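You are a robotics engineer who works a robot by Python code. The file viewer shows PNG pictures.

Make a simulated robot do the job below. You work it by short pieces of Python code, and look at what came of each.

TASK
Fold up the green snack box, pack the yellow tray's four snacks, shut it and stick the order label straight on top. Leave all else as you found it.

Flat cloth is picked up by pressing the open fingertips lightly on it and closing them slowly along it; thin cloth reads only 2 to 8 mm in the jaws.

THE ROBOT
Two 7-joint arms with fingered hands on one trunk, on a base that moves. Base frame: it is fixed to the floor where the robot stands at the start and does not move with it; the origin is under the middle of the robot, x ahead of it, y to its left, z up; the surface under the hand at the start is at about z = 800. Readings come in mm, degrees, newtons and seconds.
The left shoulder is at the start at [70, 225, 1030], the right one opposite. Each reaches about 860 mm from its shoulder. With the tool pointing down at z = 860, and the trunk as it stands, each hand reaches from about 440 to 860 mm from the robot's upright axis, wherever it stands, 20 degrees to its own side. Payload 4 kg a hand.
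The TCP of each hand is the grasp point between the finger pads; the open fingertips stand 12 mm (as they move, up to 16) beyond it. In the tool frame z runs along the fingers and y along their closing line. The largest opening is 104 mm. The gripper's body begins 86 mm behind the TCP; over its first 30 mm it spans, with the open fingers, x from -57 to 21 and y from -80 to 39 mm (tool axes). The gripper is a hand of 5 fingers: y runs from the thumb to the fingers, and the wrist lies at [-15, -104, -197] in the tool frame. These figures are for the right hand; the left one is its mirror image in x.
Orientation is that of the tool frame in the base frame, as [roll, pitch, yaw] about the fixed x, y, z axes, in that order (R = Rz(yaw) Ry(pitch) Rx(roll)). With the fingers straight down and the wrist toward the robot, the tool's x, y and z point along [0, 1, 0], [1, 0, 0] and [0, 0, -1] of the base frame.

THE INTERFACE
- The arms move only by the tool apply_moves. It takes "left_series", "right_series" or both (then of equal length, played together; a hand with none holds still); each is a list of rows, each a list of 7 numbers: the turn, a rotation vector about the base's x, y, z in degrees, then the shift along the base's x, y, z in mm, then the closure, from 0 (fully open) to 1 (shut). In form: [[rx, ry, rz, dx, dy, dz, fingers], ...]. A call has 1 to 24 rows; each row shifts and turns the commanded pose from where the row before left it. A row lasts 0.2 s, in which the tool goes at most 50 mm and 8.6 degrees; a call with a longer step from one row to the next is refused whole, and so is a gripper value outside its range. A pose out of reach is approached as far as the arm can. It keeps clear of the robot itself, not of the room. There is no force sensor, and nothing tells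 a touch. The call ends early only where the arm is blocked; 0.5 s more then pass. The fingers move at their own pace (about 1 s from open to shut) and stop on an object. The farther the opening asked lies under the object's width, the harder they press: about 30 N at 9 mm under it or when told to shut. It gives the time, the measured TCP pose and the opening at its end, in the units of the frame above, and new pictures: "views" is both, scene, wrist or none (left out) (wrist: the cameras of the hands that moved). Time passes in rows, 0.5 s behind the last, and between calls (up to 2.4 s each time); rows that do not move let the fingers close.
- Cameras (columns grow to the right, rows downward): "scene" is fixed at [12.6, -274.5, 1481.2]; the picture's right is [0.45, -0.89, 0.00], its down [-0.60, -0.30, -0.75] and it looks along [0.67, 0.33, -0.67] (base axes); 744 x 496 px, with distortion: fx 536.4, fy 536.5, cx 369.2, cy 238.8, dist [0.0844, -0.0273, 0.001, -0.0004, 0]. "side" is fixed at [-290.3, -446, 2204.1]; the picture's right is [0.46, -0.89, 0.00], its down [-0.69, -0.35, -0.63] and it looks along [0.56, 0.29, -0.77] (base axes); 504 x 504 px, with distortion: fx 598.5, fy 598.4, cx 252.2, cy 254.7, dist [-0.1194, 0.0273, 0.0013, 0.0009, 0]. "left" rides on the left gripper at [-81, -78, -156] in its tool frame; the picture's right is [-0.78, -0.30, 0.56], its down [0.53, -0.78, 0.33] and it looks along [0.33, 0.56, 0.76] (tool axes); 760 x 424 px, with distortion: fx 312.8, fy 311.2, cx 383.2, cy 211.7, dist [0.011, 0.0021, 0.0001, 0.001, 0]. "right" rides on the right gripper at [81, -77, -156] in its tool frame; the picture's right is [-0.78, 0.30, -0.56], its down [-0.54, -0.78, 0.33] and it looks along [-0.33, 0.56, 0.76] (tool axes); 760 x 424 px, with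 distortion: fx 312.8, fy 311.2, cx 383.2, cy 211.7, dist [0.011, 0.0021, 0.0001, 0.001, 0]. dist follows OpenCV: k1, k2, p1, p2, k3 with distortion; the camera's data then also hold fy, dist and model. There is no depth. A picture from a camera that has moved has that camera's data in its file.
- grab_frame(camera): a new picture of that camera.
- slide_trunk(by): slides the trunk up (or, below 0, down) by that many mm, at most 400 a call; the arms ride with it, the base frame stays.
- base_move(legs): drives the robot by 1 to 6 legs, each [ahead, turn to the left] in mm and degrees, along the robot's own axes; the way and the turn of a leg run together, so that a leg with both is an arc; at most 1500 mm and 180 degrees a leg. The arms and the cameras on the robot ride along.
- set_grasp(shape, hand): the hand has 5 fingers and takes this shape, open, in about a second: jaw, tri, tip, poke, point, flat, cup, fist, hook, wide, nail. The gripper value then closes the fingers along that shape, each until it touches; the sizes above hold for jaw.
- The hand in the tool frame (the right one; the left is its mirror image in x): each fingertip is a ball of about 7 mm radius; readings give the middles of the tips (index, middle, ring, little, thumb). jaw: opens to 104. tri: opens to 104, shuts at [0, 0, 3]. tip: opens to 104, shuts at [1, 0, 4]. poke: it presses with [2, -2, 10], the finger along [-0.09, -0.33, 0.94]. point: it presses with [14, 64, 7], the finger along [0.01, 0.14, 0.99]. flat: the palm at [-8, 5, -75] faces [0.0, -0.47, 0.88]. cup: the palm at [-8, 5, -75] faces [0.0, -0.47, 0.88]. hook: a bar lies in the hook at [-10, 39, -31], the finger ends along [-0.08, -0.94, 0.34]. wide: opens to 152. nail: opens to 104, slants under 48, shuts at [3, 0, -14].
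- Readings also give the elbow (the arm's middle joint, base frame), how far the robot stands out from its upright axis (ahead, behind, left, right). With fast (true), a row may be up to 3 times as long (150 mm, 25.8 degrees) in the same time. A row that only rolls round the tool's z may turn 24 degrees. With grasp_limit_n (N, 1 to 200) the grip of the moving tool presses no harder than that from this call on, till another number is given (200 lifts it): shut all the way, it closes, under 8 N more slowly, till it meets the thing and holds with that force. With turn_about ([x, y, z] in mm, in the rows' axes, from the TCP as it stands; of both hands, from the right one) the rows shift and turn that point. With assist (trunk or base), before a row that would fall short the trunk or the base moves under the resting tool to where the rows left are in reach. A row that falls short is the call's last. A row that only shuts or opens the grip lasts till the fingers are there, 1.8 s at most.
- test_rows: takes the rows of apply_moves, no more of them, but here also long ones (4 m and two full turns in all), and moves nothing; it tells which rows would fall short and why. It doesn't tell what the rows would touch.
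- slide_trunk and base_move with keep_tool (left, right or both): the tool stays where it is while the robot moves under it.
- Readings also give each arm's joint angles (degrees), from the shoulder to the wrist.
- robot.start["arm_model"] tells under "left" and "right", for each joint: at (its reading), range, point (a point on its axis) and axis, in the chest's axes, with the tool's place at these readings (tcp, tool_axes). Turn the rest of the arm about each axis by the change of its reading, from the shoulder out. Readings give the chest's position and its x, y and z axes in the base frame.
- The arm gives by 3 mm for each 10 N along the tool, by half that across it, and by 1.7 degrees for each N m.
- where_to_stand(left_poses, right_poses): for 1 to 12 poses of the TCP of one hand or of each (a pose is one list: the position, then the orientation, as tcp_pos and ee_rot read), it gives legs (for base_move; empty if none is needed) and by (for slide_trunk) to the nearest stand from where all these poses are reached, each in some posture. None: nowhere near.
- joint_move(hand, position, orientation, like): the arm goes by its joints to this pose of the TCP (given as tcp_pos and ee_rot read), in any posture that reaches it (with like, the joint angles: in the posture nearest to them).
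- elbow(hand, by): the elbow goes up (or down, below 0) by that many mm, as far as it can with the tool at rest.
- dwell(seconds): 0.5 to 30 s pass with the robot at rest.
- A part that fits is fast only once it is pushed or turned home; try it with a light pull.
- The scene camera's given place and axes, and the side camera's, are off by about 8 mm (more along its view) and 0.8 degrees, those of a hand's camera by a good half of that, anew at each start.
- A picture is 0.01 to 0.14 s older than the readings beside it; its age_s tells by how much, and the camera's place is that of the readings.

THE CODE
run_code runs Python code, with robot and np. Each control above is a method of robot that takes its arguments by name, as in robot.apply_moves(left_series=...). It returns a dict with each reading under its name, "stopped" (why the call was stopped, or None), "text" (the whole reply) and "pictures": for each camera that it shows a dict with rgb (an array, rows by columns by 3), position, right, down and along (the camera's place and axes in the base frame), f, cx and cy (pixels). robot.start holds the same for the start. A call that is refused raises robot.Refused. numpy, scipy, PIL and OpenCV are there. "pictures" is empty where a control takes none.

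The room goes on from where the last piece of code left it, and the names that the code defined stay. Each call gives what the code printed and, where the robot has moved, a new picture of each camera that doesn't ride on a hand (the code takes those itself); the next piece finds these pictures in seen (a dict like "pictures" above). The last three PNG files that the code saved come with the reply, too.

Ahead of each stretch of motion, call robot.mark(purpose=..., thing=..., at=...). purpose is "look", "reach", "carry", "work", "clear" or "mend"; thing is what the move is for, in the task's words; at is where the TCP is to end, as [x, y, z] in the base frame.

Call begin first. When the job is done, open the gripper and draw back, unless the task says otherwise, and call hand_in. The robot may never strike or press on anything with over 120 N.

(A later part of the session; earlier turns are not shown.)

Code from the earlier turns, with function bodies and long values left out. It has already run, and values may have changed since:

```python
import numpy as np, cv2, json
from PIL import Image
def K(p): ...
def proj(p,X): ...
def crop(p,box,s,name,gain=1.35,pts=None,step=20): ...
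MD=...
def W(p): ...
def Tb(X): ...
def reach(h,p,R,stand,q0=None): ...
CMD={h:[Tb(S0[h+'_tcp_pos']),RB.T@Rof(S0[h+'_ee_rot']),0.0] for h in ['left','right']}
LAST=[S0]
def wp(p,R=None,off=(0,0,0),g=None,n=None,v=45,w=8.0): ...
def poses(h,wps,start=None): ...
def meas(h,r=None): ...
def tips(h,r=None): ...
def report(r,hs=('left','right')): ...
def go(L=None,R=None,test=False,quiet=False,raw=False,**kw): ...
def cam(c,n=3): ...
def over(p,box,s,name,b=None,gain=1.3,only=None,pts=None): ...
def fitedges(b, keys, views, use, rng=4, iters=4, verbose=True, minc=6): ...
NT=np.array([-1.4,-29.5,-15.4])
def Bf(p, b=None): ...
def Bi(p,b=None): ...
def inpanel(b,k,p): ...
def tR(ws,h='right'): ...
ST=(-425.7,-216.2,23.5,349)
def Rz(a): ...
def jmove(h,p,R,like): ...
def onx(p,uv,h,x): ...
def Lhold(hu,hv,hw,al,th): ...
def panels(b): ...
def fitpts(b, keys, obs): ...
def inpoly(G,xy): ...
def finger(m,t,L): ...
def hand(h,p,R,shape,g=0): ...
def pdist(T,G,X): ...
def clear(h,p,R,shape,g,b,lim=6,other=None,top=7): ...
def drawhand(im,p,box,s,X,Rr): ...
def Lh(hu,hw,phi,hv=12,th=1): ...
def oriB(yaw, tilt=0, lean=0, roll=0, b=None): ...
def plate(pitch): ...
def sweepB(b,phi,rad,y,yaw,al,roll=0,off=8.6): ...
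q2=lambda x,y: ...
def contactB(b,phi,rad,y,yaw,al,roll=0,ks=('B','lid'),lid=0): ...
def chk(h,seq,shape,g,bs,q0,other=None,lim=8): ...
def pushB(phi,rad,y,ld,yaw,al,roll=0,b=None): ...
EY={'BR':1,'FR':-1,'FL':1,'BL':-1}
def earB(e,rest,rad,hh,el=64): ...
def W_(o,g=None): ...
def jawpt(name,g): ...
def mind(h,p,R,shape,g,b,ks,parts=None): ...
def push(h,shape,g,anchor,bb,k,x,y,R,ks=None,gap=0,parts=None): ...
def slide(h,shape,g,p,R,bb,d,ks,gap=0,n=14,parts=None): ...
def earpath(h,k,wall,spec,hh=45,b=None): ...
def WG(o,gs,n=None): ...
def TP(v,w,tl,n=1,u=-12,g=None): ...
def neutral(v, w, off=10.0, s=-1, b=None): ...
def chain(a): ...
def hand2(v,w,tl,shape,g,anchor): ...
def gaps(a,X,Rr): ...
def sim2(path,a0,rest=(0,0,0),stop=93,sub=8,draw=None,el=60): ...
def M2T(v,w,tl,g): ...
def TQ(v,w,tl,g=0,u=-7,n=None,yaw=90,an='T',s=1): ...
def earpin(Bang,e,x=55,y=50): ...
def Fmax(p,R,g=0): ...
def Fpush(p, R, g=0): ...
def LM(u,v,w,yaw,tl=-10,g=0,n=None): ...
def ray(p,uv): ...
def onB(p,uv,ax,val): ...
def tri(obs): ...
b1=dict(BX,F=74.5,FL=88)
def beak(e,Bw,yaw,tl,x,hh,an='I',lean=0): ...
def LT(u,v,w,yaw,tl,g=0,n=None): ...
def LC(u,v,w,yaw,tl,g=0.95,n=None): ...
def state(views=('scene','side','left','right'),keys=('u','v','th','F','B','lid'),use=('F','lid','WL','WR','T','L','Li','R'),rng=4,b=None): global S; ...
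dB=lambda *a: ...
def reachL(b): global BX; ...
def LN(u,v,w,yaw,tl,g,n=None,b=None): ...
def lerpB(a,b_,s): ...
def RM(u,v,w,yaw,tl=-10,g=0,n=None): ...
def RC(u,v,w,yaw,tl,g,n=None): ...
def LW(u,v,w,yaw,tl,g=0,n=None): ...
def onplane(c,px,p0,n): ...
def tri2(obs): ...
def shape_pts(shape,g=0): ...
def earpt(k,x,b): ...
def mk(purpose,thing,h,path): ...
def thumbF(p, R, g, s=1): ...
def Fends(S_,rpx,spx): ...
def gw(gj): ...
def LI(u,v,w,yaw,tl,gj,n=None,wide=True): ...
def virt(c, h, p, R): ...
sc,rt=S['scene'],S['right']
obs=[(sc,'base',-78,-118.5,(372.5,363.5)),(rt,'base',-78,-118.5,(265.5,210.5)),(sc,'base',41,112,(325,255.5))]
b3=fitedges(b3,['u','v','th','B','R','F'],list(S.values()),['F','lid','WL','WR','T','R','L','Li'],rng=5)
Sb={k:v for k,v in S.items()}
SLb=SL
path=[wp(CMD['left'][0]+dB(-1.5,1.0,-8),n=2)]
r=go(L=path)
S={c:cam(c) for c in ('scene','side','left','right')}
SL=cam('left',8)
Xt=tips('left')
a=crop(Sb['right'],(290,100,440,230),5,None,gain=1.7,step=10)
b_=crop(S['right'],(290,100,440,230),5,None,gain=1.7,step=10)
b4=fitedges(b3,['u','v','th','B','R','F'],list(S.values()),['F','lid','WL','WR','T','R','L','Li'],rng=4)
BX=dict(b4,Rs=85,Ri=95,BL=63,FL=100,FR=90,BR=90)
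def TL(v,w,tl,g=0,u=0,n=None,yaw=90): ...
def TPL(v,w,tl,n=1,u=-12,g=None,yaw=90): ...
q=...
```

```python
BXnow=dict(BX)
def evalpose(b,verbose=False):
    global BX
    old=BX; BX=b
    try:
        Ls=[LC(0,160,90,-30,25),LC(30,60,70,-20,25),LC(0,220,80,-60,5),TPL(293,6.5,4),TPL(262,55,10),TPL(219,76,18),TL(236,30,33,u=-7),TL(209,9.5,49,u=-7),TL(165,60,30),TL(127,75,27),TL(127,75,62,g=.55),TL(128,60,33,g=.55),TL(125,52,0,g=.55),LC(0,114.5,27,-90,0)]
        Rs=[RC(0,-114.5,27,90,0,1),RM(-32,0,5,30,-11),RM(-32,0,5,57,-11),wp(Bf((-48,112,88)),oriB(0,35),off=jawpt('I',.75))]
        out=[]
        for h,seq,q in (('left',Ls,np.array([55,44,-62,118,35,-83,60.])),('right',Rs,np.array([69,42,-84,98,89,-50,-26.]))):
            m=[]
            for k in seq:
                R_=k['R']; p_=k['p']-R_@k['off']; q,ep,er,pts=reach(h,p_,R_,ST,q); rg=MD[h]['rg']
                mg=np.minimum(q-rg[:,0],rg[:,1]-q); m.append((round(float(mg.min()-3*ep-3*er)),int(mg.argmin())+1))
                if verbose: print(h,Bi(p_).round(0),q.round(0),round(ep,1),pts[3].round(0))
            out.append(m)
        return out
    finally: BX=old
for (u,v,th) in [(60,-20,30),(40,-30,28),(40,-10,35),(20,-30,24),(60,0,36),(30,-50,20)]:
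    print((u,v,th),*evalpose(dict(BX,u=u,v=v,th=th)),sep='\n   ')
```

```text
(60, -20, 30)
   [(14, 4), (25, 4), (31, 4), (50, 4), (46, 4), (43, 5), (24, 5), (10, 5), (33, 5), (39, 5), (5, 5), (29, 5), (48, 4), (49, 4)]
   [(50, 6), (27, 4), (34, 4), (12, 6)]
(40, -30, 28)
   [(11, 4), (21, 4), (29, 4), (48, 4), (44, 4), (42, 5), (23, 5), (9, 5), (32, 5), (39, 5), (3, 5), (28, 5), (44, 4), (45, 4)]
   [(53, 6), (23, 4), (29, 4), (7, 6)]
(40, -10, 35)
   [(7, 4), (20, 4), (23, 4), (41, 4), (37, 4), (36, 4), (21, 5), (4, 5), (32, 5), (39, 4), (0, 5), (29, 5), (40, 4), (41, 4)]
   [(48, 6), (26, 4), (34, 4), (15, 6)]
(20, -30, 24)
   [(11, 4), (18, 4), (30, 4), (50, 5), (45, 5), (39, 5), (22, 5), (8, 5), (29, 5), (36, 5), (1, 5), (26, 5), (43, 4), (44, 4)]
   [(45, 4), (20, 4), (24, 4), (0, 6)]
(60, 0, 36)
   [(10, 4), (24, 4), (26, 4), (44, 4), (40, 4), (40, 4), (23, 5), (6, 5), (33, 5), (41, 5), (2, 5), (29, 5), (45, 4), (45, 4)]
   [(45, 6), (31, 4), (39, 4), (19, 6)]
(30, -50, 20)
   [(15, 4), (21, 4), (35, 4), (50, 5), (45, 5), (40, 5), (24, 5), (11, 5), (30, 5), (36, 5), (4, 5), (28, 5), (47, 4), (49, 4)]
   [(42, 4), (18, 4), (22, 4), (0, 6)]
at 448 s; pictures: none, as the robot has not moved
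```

```python
pR,RRm=meas('right'); OR=hand('right',pR,RRm,'jaw',0.95); qL=np.array(LAST[0]['left_joint angles'],float)
c0=CMD['left'][0]
path=[wp(c0,n=3),wp(c0+dB(-3,0,14),n=1),wp(c0+dB(-16,4,34),g=gw(0.6),n=1),LC(-80,-30,108,0,25,g=gw(0.5),n=2),LC(-62,52,104,0,16,g=gw(0.6),n=2)]
pr=[wp(CMD['right'][0]+[0,0,0.5],g=1,n=1)]
q=qL
for (p,R,g) in poses('left',path)[3:]:
    q,ep,er,_=reach('left',p,R,ST,q); print(Bi(p).round(0),q.round(0),round(ep,1),clear('left',p,R,'wide',g,BX,lim=6,other=OR))
c=virt(S['left'],'left',p,R); o=Bi(Tb(c['position']))
print([(proj(c,W(Bf((u,-112,4)))).round(0).ravel().tolist(),round(float(4+(-78-u)/(o[0]-u)*(o[2]-4)))) for u in (-54,-41,-28,41,54)])
```

```text
[ -71. -104.   73.] [ 45.  21. -87. 124. -23. -86.  77.] 0.0 indextip/Rs:-4 indextip/Ri:-4 middle/OTHER:-4 middletip/OTHER:-4 indextip/FR:0 indextip/R:1 thumbtip/F:2
[ -84. -100.   93.] [ 46.  22. -86. 129. -22. -90.  75.] 0.0 
[-82. -65. 101.] [ 49.  28. -81. 132. -11. -87.  73.] 0.0 
[-80. -30. 108.] [ 52.  34. -76. 134.   2. -83.  70.] 0.0 
[-71.  11. 106.] [ 54.  41. -73. 132.  12. -77.  67.] 0.0 
[-62.  52. 104.] [ 57.  47. -70. 128.  23. -72.  63.] 0.0 
[([692.0, 202.0], 48), ([675.0, 189.0], 66), ([659.0, 178.0], 80), ([594.0, 131.0], 128), ([584.0, 124.0], 134)]
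at 448 s; pictures: none, as the robot has not moved
```

```python
for k in [LC(-45,60,110,-12,12,g=gw(.7)),LC(-40,80,112,-20,12,g=gw(.7)),LC(-35,90,115,-30,15,g=gw(.8)),LC(-30,50,112,-8,12,g=gw(.7))]:
    p,R,g=k['p'],k['R'],k['g']; c=virt(S['left'],'left',p,R); o=Bi(Tb(c['position']))
    print(Bi(p).round(0),o.round(0),[(proj(c,W(Bf((u,-112,4)))).round(0).ravel().tolist(),round(float(4+(-78-u)/(o[0]-u)*(o[2]-4)))) for u in (-54,-41,-28,41,54)],clear('left',p,R,'wide',g,BX,lim=15,other=OR))
```

```text
[-45.  60. 110.] [-164.    6.  245.] [([669.0, 176.0], 56), ([650.0, 167.0], 76), ([633.0, 159.0], 92), ([561.0, 126.0], 144), ([550.0, 121.0], 150)] 
[-40.  80. 112.] [-165.   44.  247.] [([663.0, 144.0], 56), ([643.0, 139.0], 76), ([625.0, 134.0], 92), ([551.0, 114.0], 144), ([540.0, 111.0], 150)] 
[-35.  90. 115.] [-171.   79.  244.] [([636.0, 132.0], 53), ([617.0, 131.0], 72), ([600.0, 129.0], 88), ([529.0, 123.0], 139), ([518.0, 122.0], 145)] 
[-30.  50. 112.] [-145.  -12.  247.] [([695.0, 211.0], 68), ([674.0, 199.0], 90), ([656.0, 188.0], 108), ([580.0, 143.0], 159), ([569.0, 136.0], 165)]
at 448 s; pictures: none, as the robot has not moved
```

```python
path=[wp(c0,n=3),wp(c0+dB(-3,0,14),n=1),wp(c0+dB(-16,4,34),g=gw(0.6),n=1),LC(-72,-25,110,-3,24,g=gw(0.6),n=2),LC(-38,62,112,-13,13,g=gw(0.8),n=2)]
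robot.mark(purpose='work',thing='green snack box: press the right inner wall out, then draw the left hand back',at=[float(x) for x in W(Bf((-38,62,112))).round(0)])
r=go(L=path,R=pr,grasp_limit_n=15)
S={c:cam(c) for c in ('scene','side','left','right')}; SL=cam('left',8)
crop(SL,(520,80,720,230),7,'v0.png',gain=2.6,step=10)
crop(S['left'],(0,0,760,424),2,'v1.png',gain=1.3)
crop(S['right'],(220,90,480,330),4,'v2.png',gain=1.6,step=20)
b4=fitedges(BX,['u','v','th','B','R','F'],list(S.values()),['F','lid','WL','WR','T','R','L','Li'],rng=4)
```

```text
t450.9 left tcp [ 24.5  87.1 111.4] err [-1.3 -1.7 -0.6] rot [-0.1 -0.2  0.2] w 21.3 q [64, 49, -73, 120, 40, -57, 46] elb [-354.  324.  255.] chest 1150.6
    tips [[41.1, 79.2, 111.8], [43.3, 96.5, 111.1], [8.1, 88.6, 104.4]] tool [[-5.9, 17.1, 3.6], [11.5, 17.1, 4.3], [-0.4, -17.6, 3.1]]
t450.9 right tcp [ 77.1 -85.7  27.4] err [ 0.6 -0.8  0.9] rot [-0.2 -0.   0.1] w 8.0 q [69, 42, -84, 98, 89, -50, -25] elb [  32. -483.  260.] chest 1150.6
    tips [[69.6, -74.9, 23.3], [85.5, -73.2, 25.0], [79.6, -93.9, 25.7]] tool [[5.8, 11.8, 4.1], [-10.2, 11.1, 2.4], [-1.2, -8.5, 1.7]]
{'u': 71.8, 'v': 30.9, 'th': 4.8, 'B': 87.0, 'R': 90.3, 'F': 90.1} n 860 med 0.51
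at 451 s; pictures: scene, side, v0.png, v1.png, v2.png
```

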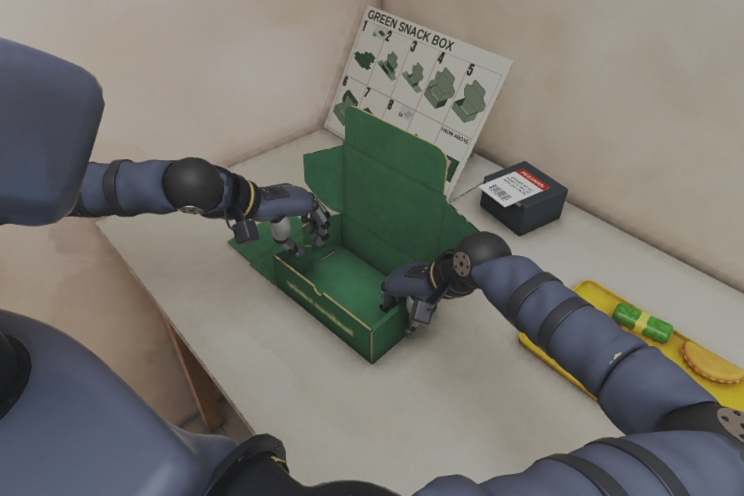

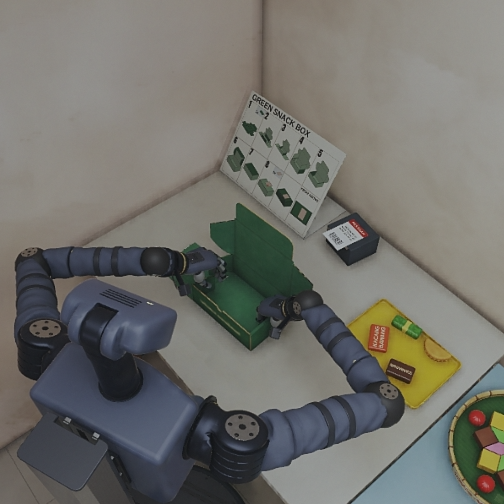

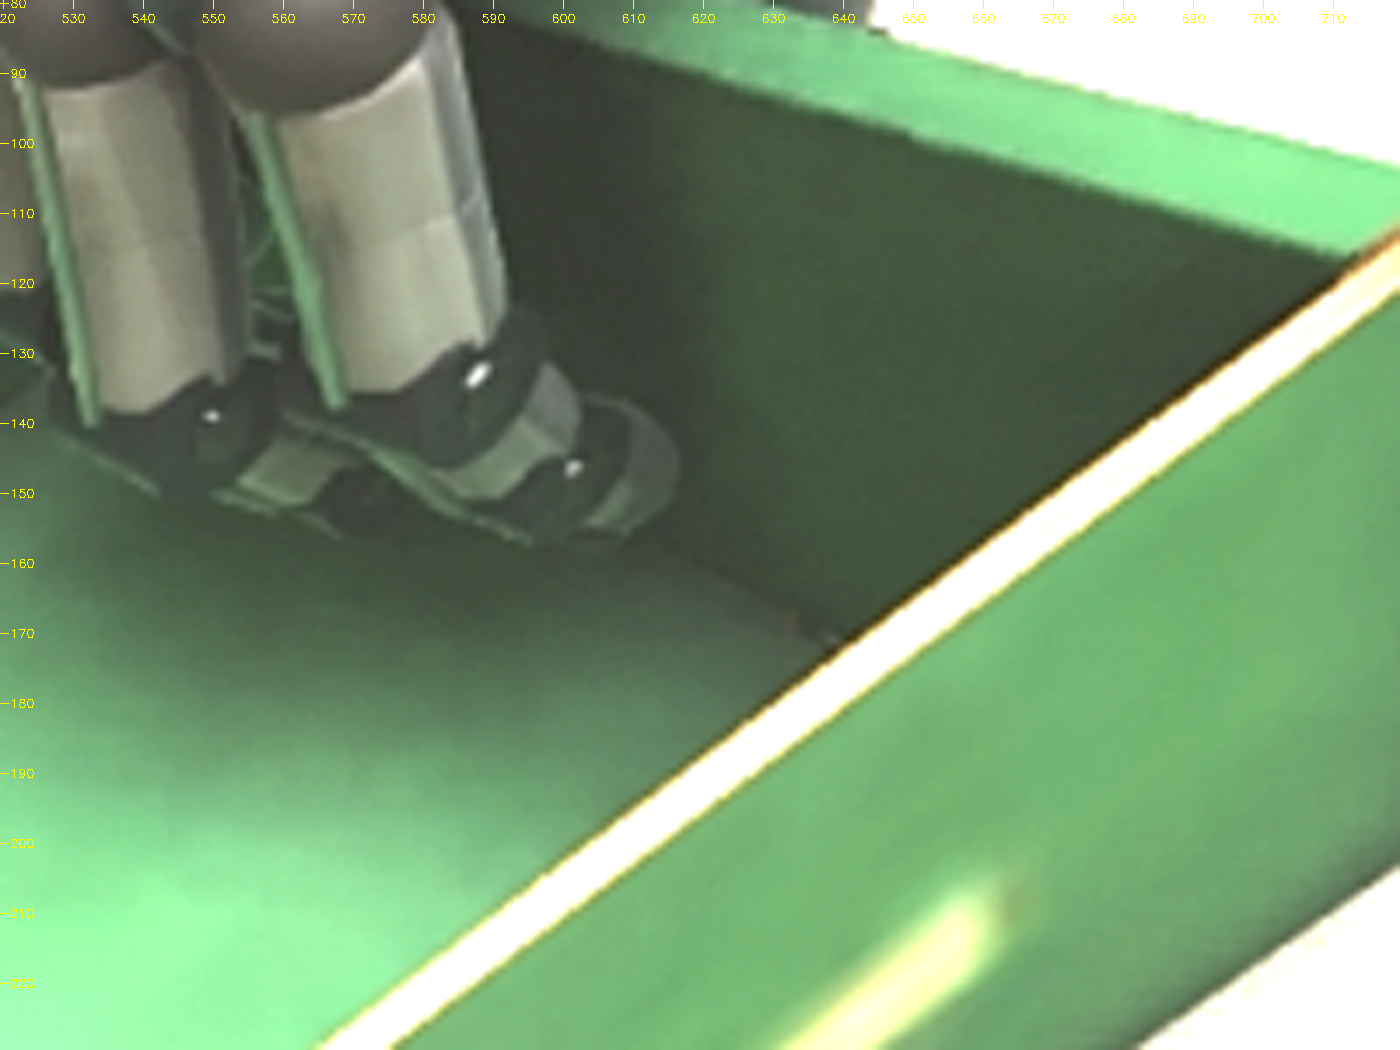

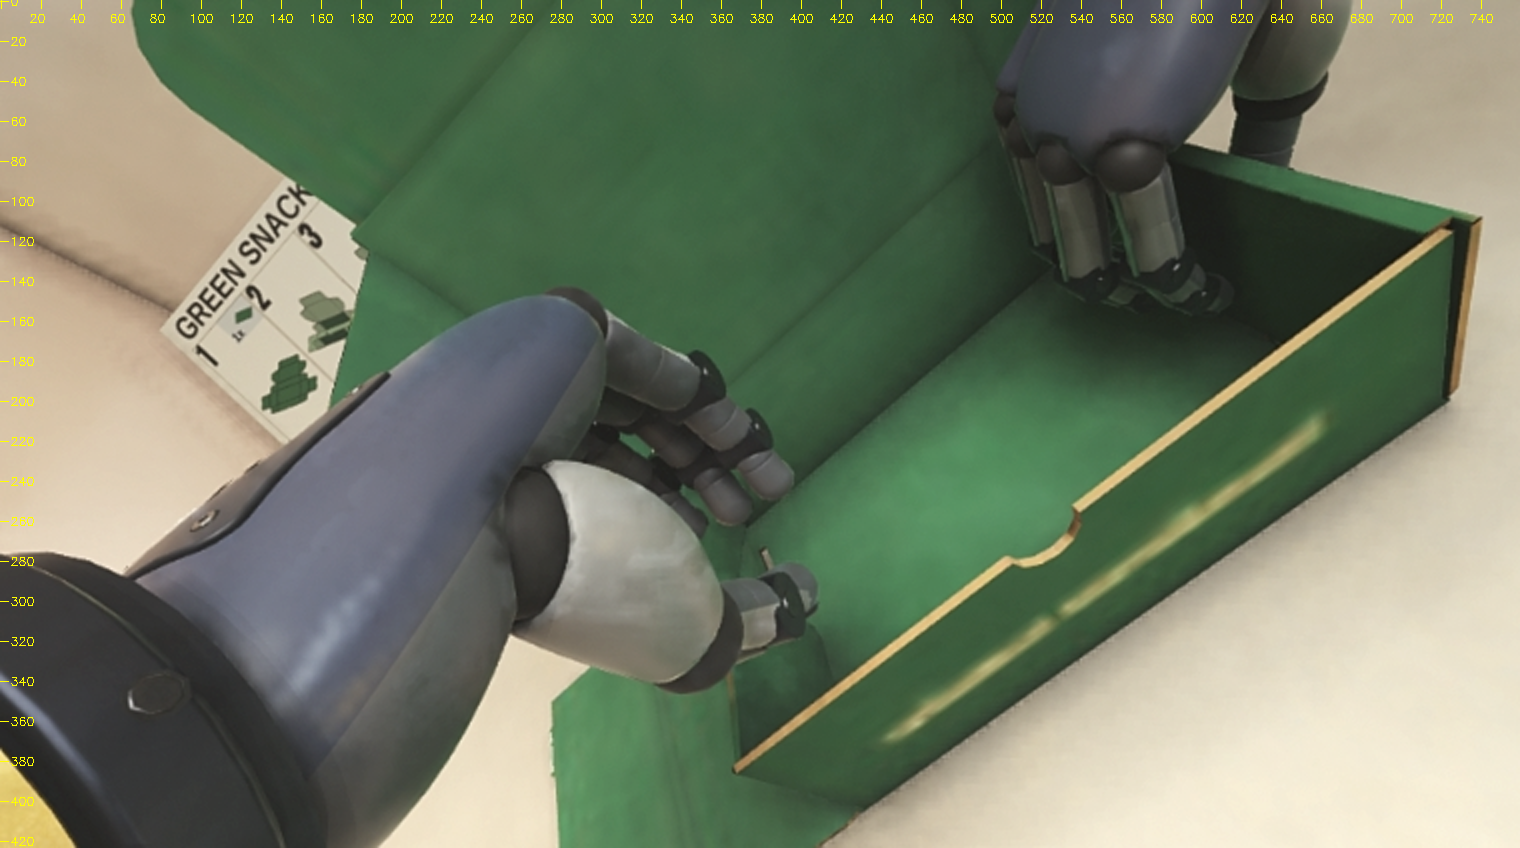

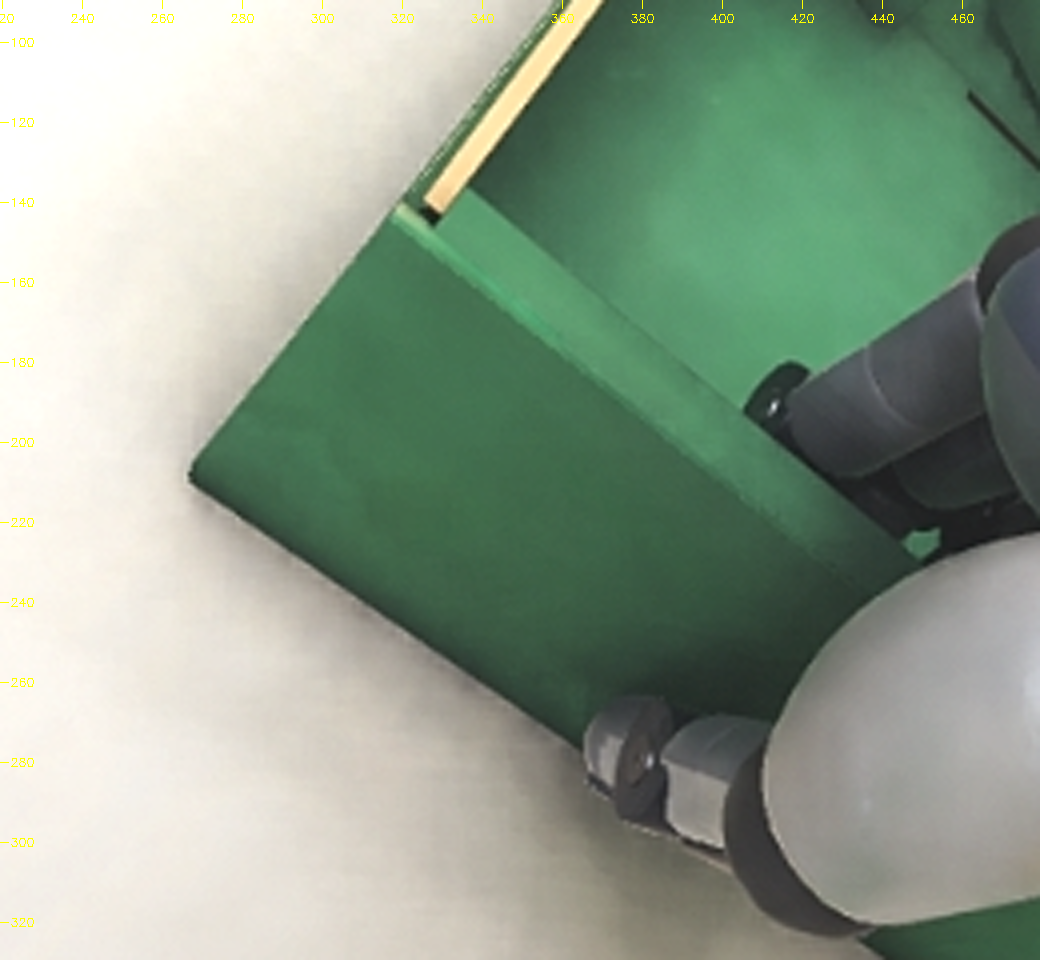

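```python
BX=dict(b4)
b5=fitedges(BX,['BL','FL','WL'],[S['scene'],S['side'],S['right']],['BL','FL','WL'],rng=5)
bo=dict(BX,u=0,v=0,th=0,F=88,B=86,WL=b5['WL'],FL=b5['FL'])
def earpose(e,yaw,tl,x,hh,lean=0,gj=0.95,an='I',b=bo):
    bb=dict(b,BL=e); (p,R),_=push('left','jaw',gj,jawpt(an,gj),bb,'BL',x,EY['BL']*hh,oriB(yaw,tl,lean,b=bb)); return p,R,bb
def earinfo(p,R,bb,gj=0.95):
    N,X,Rr=hand('left',p,R,'jaw',gj); T,G=panels(bb); d=pdist(T['BL'],G['BL'],X)-Rr; k=d.argmin(); loc=(np.linalg.inv(T['BL'])@np.r_[X[k],1])[:3]
    cl={kk:float((pdist(T[kk],G[kk],X)-Rr).min()) for kk in ('WL','lid','B','FL','F','base','T')}
    return str(N[k]),loc,cl
import itertools
for e in (63,90,115,140,162):
    res=[]
    for yaw,tl,x,hh in itertools.product((-75,-60,-45,-30,-15,0,15),(15,25,35,45),(52,60),(52,60)):
        p,R,bb=earpose(e,yaw,tl,x,hh); nm,loc,cl=earinfo(p,R,bb)
        if loc[0]>42 and abs(loc[1])<min(72,72.5-(loc[0]-48.5)*0.51)-4: res.append((round(min(cl.values()),1),min(cl,key=cl.get),yaw,tl,x,hh,nm,loc[:2].round(0).tolist()))
    res.sort(reverse=True); print(e); [print('   ',r_) for r_ in res[:7]]
```

```text
{'BL': 67.9, 'FL': 106.3, 'WL': 40.0} n 152 med 0.52
63
    (19.3, 'WL', 0, 45, 52, 52, 'thumbtip', [78.0, -37.0])
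    (19.2, 'FL', 15, 35, 60, 52, 'thumbtip', [81.0, -41.0])
    (18.1, 'WL', -30, 45, 60, 52, 'indextip', [63.0, -61.0])
    (16.3, 'WL', 15, 35, 60, 60, 'thumbtip', [81.0, -49.0])
    (14.6, 'WL', 0, 45, 52, 60, 'thumbtip', [78.0, -45.0])
    (14.6, 'WL', -45, 45, 60, 52, 'indextip', [63.0, -61.0])
    (14.6, 'FL', 15, 45, 60, 60, 'thumbtip', [79.0, -45.0])
90
    (20.0, 'WL', -15, 45, 60, 60, 'indextip', [60.0, -60.0])
    (18.7, 'WL', -30, 45, 60, 52, 'indextip', [60.0, -52.0])
    (18.2, 'FL', -15, 45, 60, 52, 'indextip', [63.0, -60.0])
    (16.2, 'WL', -30, 45, 60, 60, 'indextip', [60.0, -60.0])
    (15.8, 'WL', -15, 35, 60, 52, 'indextip', [61.0, -61.0])
    (13.8, 'WL', -45, 45, 60, 52, 'indextip', [60.0, -52.0])
    (13.1, 'WL', -30, 35, 60, 52, 'indextip', [61.0, -61.0])
115
    (15.0, 'FL', -30, 45, 60, 60, 'indextip', [60.0, -60.0])
    (14.6, 'FL', -30, 45, 60, 52, 'indextip', [60.0, -52.0])
    (13.4, 'WL', -30, 35, 60, 52, 'indextip', [60.0, -52.0])
    (11.3, 'WL', -30, 45, 52, 52, 'indextip', [52.0, -52.0])
    (9.6, 'WL', -30, 35, 60, 60, 'indextip', [60.0, -60.0])
    (9.5, 'WL', -45, 45, 60, 52, 'indextip', [60.0, -52.0])
    (9.1, 'WL', -30, 45, 52, 60, 'indextip', [52.0, -60.0])
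140
    (14.9, 'FL', 15, 35, 60, 60, 'indextip', [60.0, -60.0])
    (14.8, 'FL', 15, 45, 60, 60, 'indextip', [60.0, -60.0])
    (14.8, 'FL', 15, 35, 60, 52, 'indextip', [61.0, -61.0])
    (10.5, 'FL', 15, 45, 52, 60, 'indextip', [52.0, -60.0])
    (7.2, 'F', 15, 45, 60, 52, 'indextip', [60.0, -52.0])
    (5.8, 'F', 15, 45, 52, 52, 'indextip', [52.0, -52.0])
    (4.1, 'FL', 0, 45, 60, 52, 'indextip', [60.0, -52.0])
162
    (15.9, 'B', 15, 35, 60, 60, 'indextip', [60.0, -60.0])
    (15.9, 'B', 15, 35, 60, 52, 'indextip', [60.0, -52.0])
    (13.4, 'B', 15, 35, 52, 60, 'indextip', [52.0, -60.0])
    (13.4, 'B', 15, 35, 52, 52, 'indextip', [52.0, -52.0])
    (11.3, 'B', 0, 35, 60, 60, 'indextip', [60.0, -60.0])
    (5.5, 'F', 0, 45, 60, 60, 'indextip', [60.0, -60.0])
    (5.4, 'F', 15, 45, 60, 60, 'indextip', [60.0, -60.0])
at 451 s; pictures: none, as the robot has not moved
```

```python
BX=dict(b4,BL=67,FL=102,WL=40)
bt=dict(BX,u=60,v=-15,th=28)
pR0,RR0=CMD['right'][0].copy(),CMD['right'][1].copy()
old=BX; loc=Bi(pR0); BX=bt; pR1=Bf(loc); RR1=Rz(28-old['th']+1)@RR0
wait=LI(-18,178,118,-32,35,0.95,n=6); BX=old
print(loc.round(1),pR0.round(0),pR1.round(0))
pl=[wp(CMD['left'][0]+[-45,25,8],n=2,g=gw(0.9)),dict(wait,n=4)]
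pr=[wp(pR0+[0,0,1.5],n=1),wp(pR1+[0,0,2],RR1,n=6)]
PL_,PR_=poses('left',pl),poses('right',pr); PL_+= [PL_[-1]]*(len(PR_)-len(PL_))
q=np.array(LAST[0]['left_joint angles'],float)
for i,((p,R,g),(p2,R2,_)) in enumerate(zip(PL_,PR_)):
    s=i/6; q,ep,er,_=reach('left',p,R,ST,q); out=[]
    for f in (1,0.4):
        th=old['th']+s*f*(28-old['th']); c=p2[:2]-Rz(th)[:2,:2]@loc[:2]; out.append(clear('left',p,R,'wide',g,dict(old,u=c[0],v=c[1],th=th),lim=20,top=3))
    print(p.round(0),q.round(0),round(ep,1),out)
go(L=pl,R=pr,test=True)
```

```text
[  -5.  -115.7   26.5] [ 77. -85.  26.] [ 110. -120.   26.]
[  3. 101. 116.] [ 64.  54. -72. 124.  43. -56.  45.] 0.0 ['', '']
[-19. 114. 120.] [ 64.  59. -72. 127.  44. -54.  44.] 0.0 ['', '']
[-27. 120. 119.] [ 59.  64. -71. 130.  35. -48.  49.] 0.0 ['', '']
[-34. 127. 118.] [ 53.  67. -69. 132.  25. -42.  55.] 0.0 ['', '']
[-42. 134. 117.] [ 46.  71. -67. 134.  12. -37.  63.] 0.0 ['', '']
[-49. 140. 116.] [ 37.  73. -63. 134.  -4. -33.  75.] 0.1 ['', '']
[-49. 140. 116.] [ 37.  73. -63. 134.  -4. -33.  75.] 0.0 ['', '']
7 rows; every row is in reach
left fingertips at the last pose, as now bent (base frame): [[496.0, 163.0, 924.0], [503.0, 178.0, 924.0], [509.0, 193.0, 928.0], [512.0, 210.0, 939.0], [472.0, 182.0, 905.0]]
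right fingertips at the last pose, as now bent (base frame): [[521.0, -116.0, 825.0], [538.0, -114.0, 826.0], [554.0, -112.0, 829.0], [570.0, -110.0, 841.0], [531.0, -134.0, 827.0]]
at 451 s; pictures: scene, side
```

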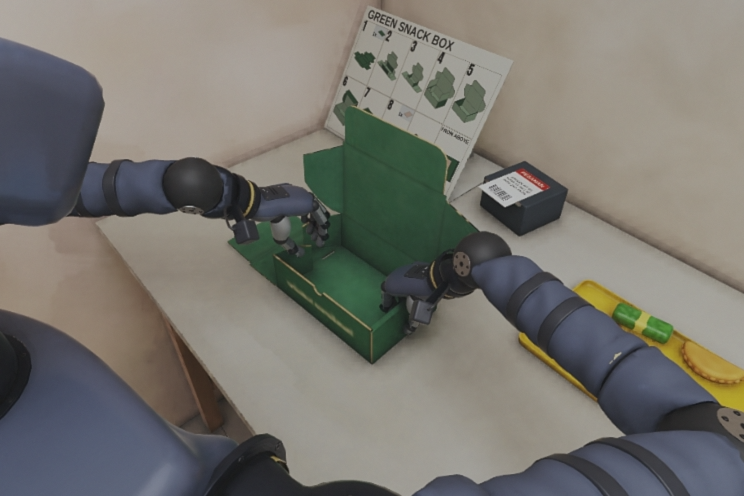

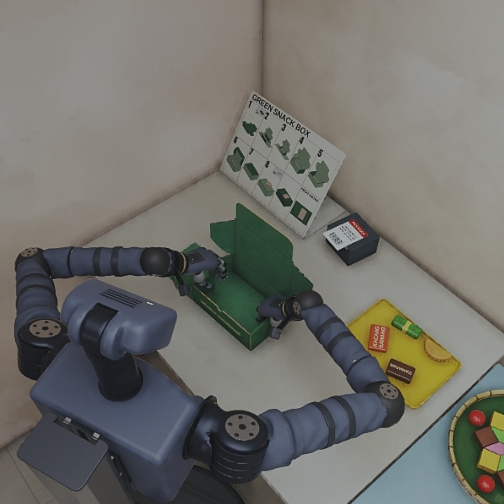

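```python
mk('carry','green snack box: turn it so the left side is in reach','right',pr)
r=go(L=pl,R=pr)
S={c:cam(c) for c in ('scene','side','left','right')}
over(S['scene'],(150,80,540,420),3,'v0.png',bt)
over(S['left'],(0,0,760,424),2,'v1.png',bt,gain=1.2)
over(S['right'],(0,0,760,424),2,'v2.png',bt,gain=1.2)
```

```text
t453.4 left tcp [-50.9 139.7 117.5] err [-1.8 -0.7  1.8] rot [-0.1  0.2  0.1] w 2.9 q [36, 73, -62, 135, -4, -33, 75] elb [-505.  334.  267.] chest 1150.6
    tips [[-39.7, 132.6, 119.7], [-39.0, 150.3, 119.8], [-57.6, 141.1, 109.2]] tool [[-6.3, 10.8, 4.9], [11.4, 10.5, 4.5], [0.9, -10.3, 2.9]]
t453.4 right tcp [ 110.2 -119.8   28. ] err [ 0.3 -0.2 -0.5] rot [ 0.1 -0.  -0. ] w 8.6 q [68, 40, -78, 83, 107, -67, -65] elb [  36. -473.  258.] chest 1150.6
    tips [[97.7, -113.0, 25.2], [112.8, -104.9, 25.6], [114.0, -126.2, 26.9]] tool [[6.8, 12.4, 2.8], [-10.2, 11.1, 2.4], [0.3, -7.5, 1.1]]
at 453 s; pictures: scene, side, v0.png, v1.png, v2.png
```

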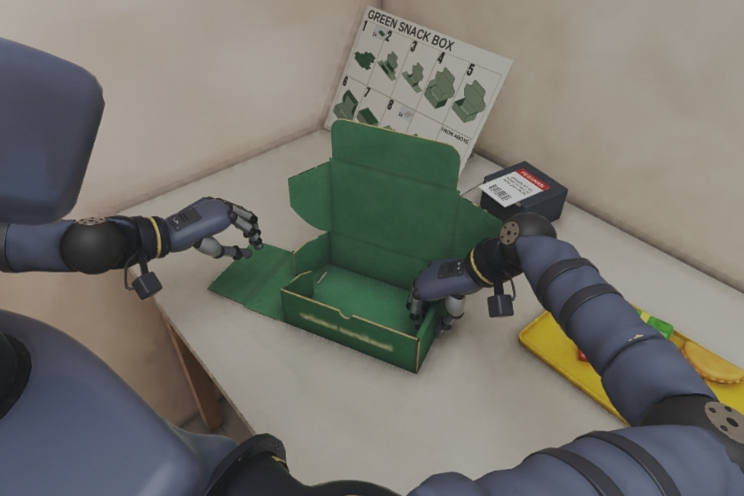

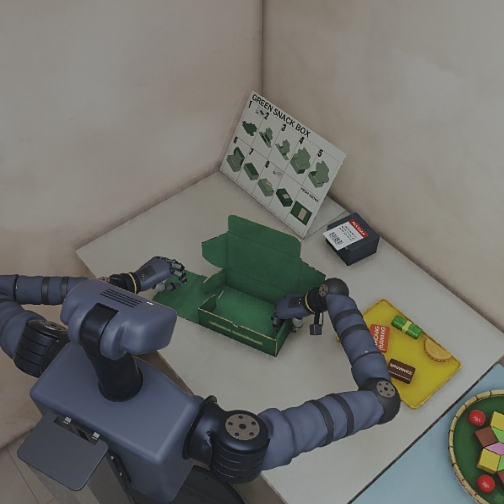

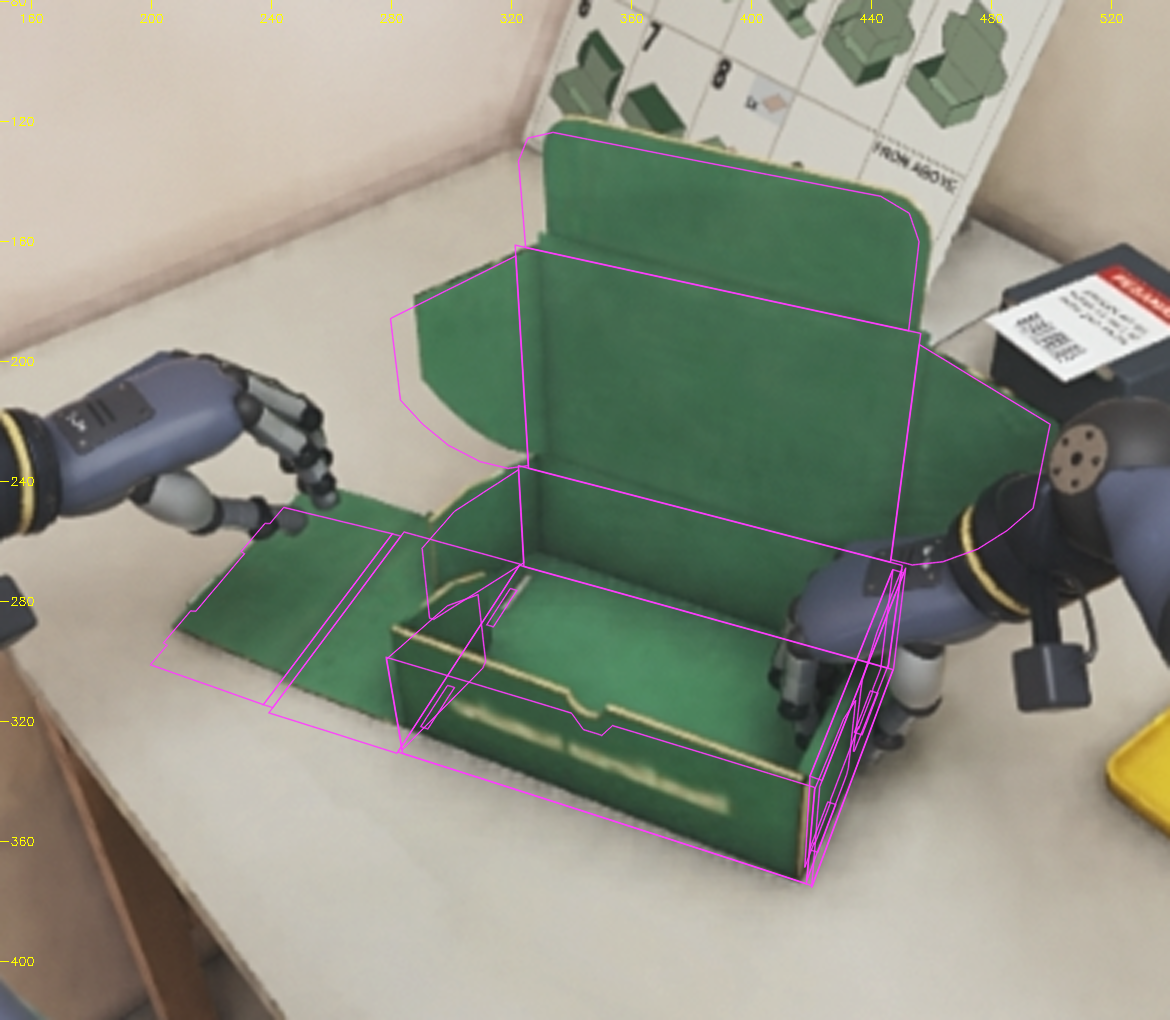

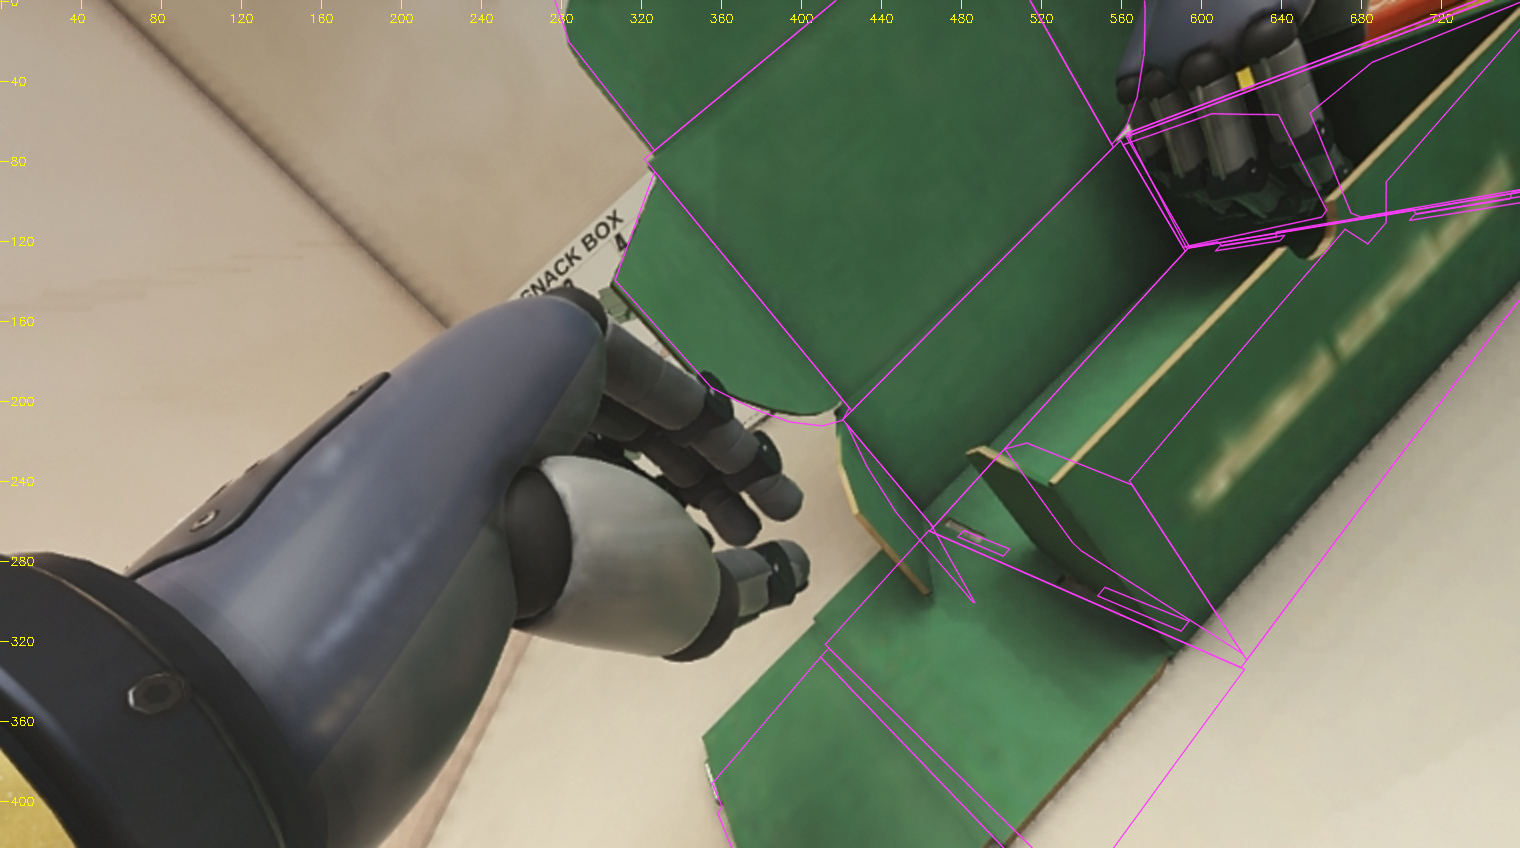

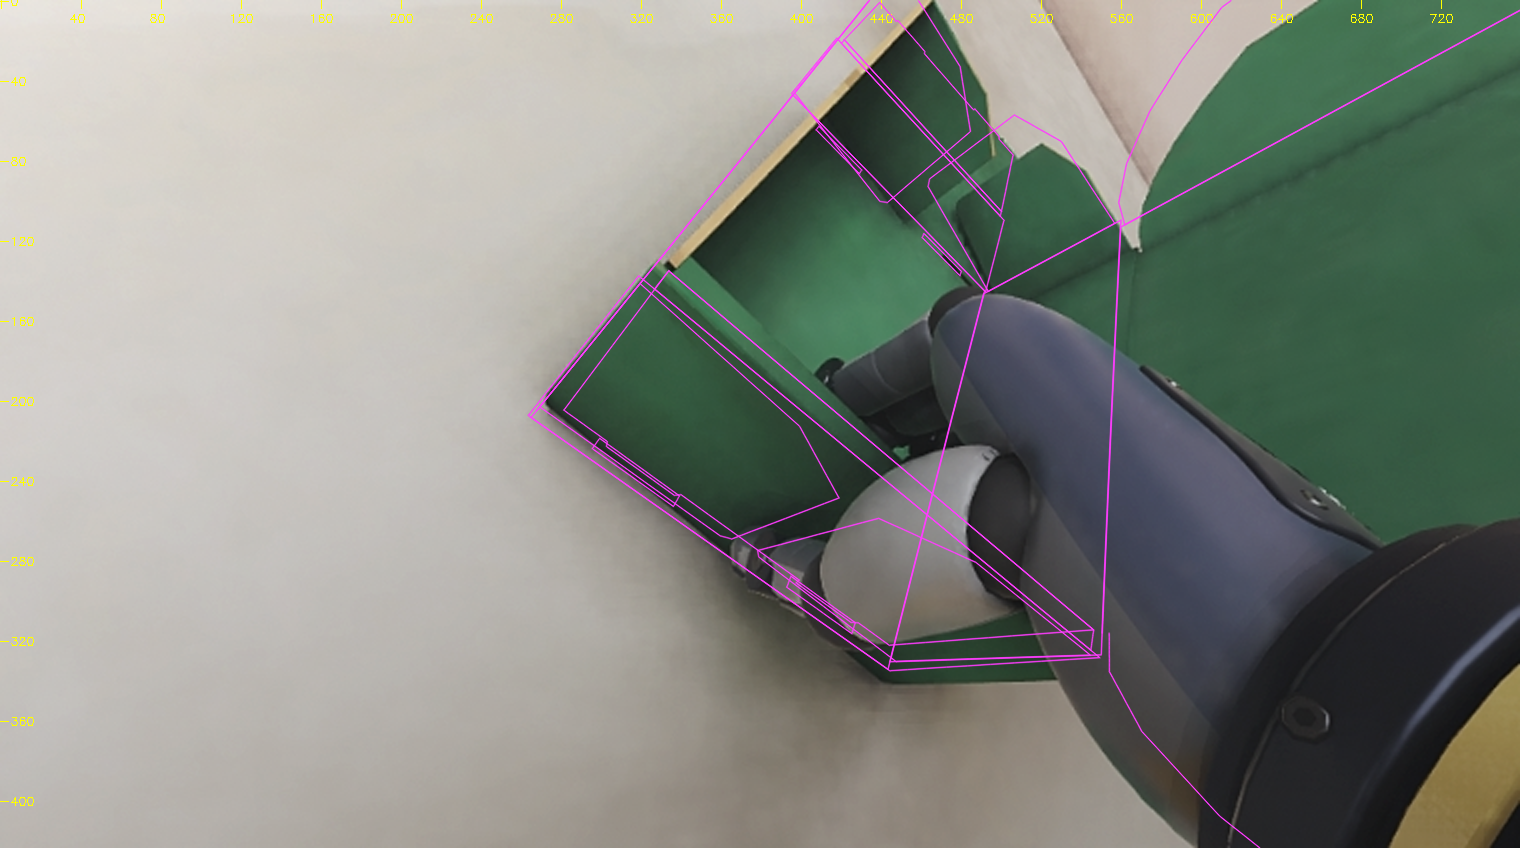

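```python
sc,lf,rt=S['scene'],S['left'],S['right']
obs=[(sc,'base',-78,-118.5,(150+803/3,80+878/3)),(rt,'base',-78,-118.5,(272,201)),(lf,'base',-77,116,(586,328)),(lf,'F',77,-114.5,(526,241.5)),(sc,'F',77,-114.5,(150+393/3,80+627/3)),(lf,'B',78.5,114.5,(418,205))]
b3=fitpts(dict(bt,th=24,u=68),['u','v','th'],obs)
b3=fitedges(b3,['u','v','th','B','R','F','BL','FL','WL'],list(S.values()),['F','lid','WL','WR','T','R','L','Li','BL','FL'],rng=4)
BX=dict(b3)
Sb={k:v for k,v in S.items()}
pr=[wp(CMD['right'][0],g=0.8,n=2)]
mk('clear','green snack box: let go of the right wall','right',pr)
r=go(R=pr)
print([Bi(x).round(1).tolist() for x in tips('right')])
S={c:cam(c) for c in ('scene','side','left','right')}
a=crop(Sb['left'],(540,0,760,160),3,None,gain=2.2); b_=crop(S['left'],(540,0,760,160),3,None,gain=2.2)
Image.fromarray(np.hstack([a,b_])).save('v0.png')
over(S['scene'],(180,100,520,400),3,'v1.png',BX)
crop(S['right'],(240,60,520,330),4,'v2.png',gain=1.6)
```

```text
{'u': 68.0, 'v': -9.1, 'th': 23.9} 2.6
{'u': 67.6, 'v': -10.2, 'th': 23.8, 'B': 86.9, 'R': 89.4, 'F': 91.2, 'BL': 61.7, 'FL': 101.3, 'WL': 39.5} n 1041 med 0.51
t454.6 right tcp [ 110.3 -119.8   28.1] err [ 0.4 -0.3 -0.4] rot [ 0.2  0.  -0. ] w 22.3 q [68, 40, -78, 83, 107, -67, -65] elb [  36. -473.  258.] chest 1150.6
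    tips [[95.6, -108.7, 23.8], [110.6, -99.2, 24.6], [119.7, -135.8, 24.6]] tool [[6.4, 17.3, 4.3], [-11.4, 17.2, 3.6], [0.7, -18.5, 3.4]]
[[-14.1, -101.4, 23.8], [3.5, -98.8, 24.6], [18.8, -95.3, 28.1], [33.4, -91.1, 40.4], [-3.0, -135.9, 24.6]]
at 455 s; pictures: scene, side, v0.png, v1.png, v2.png
```

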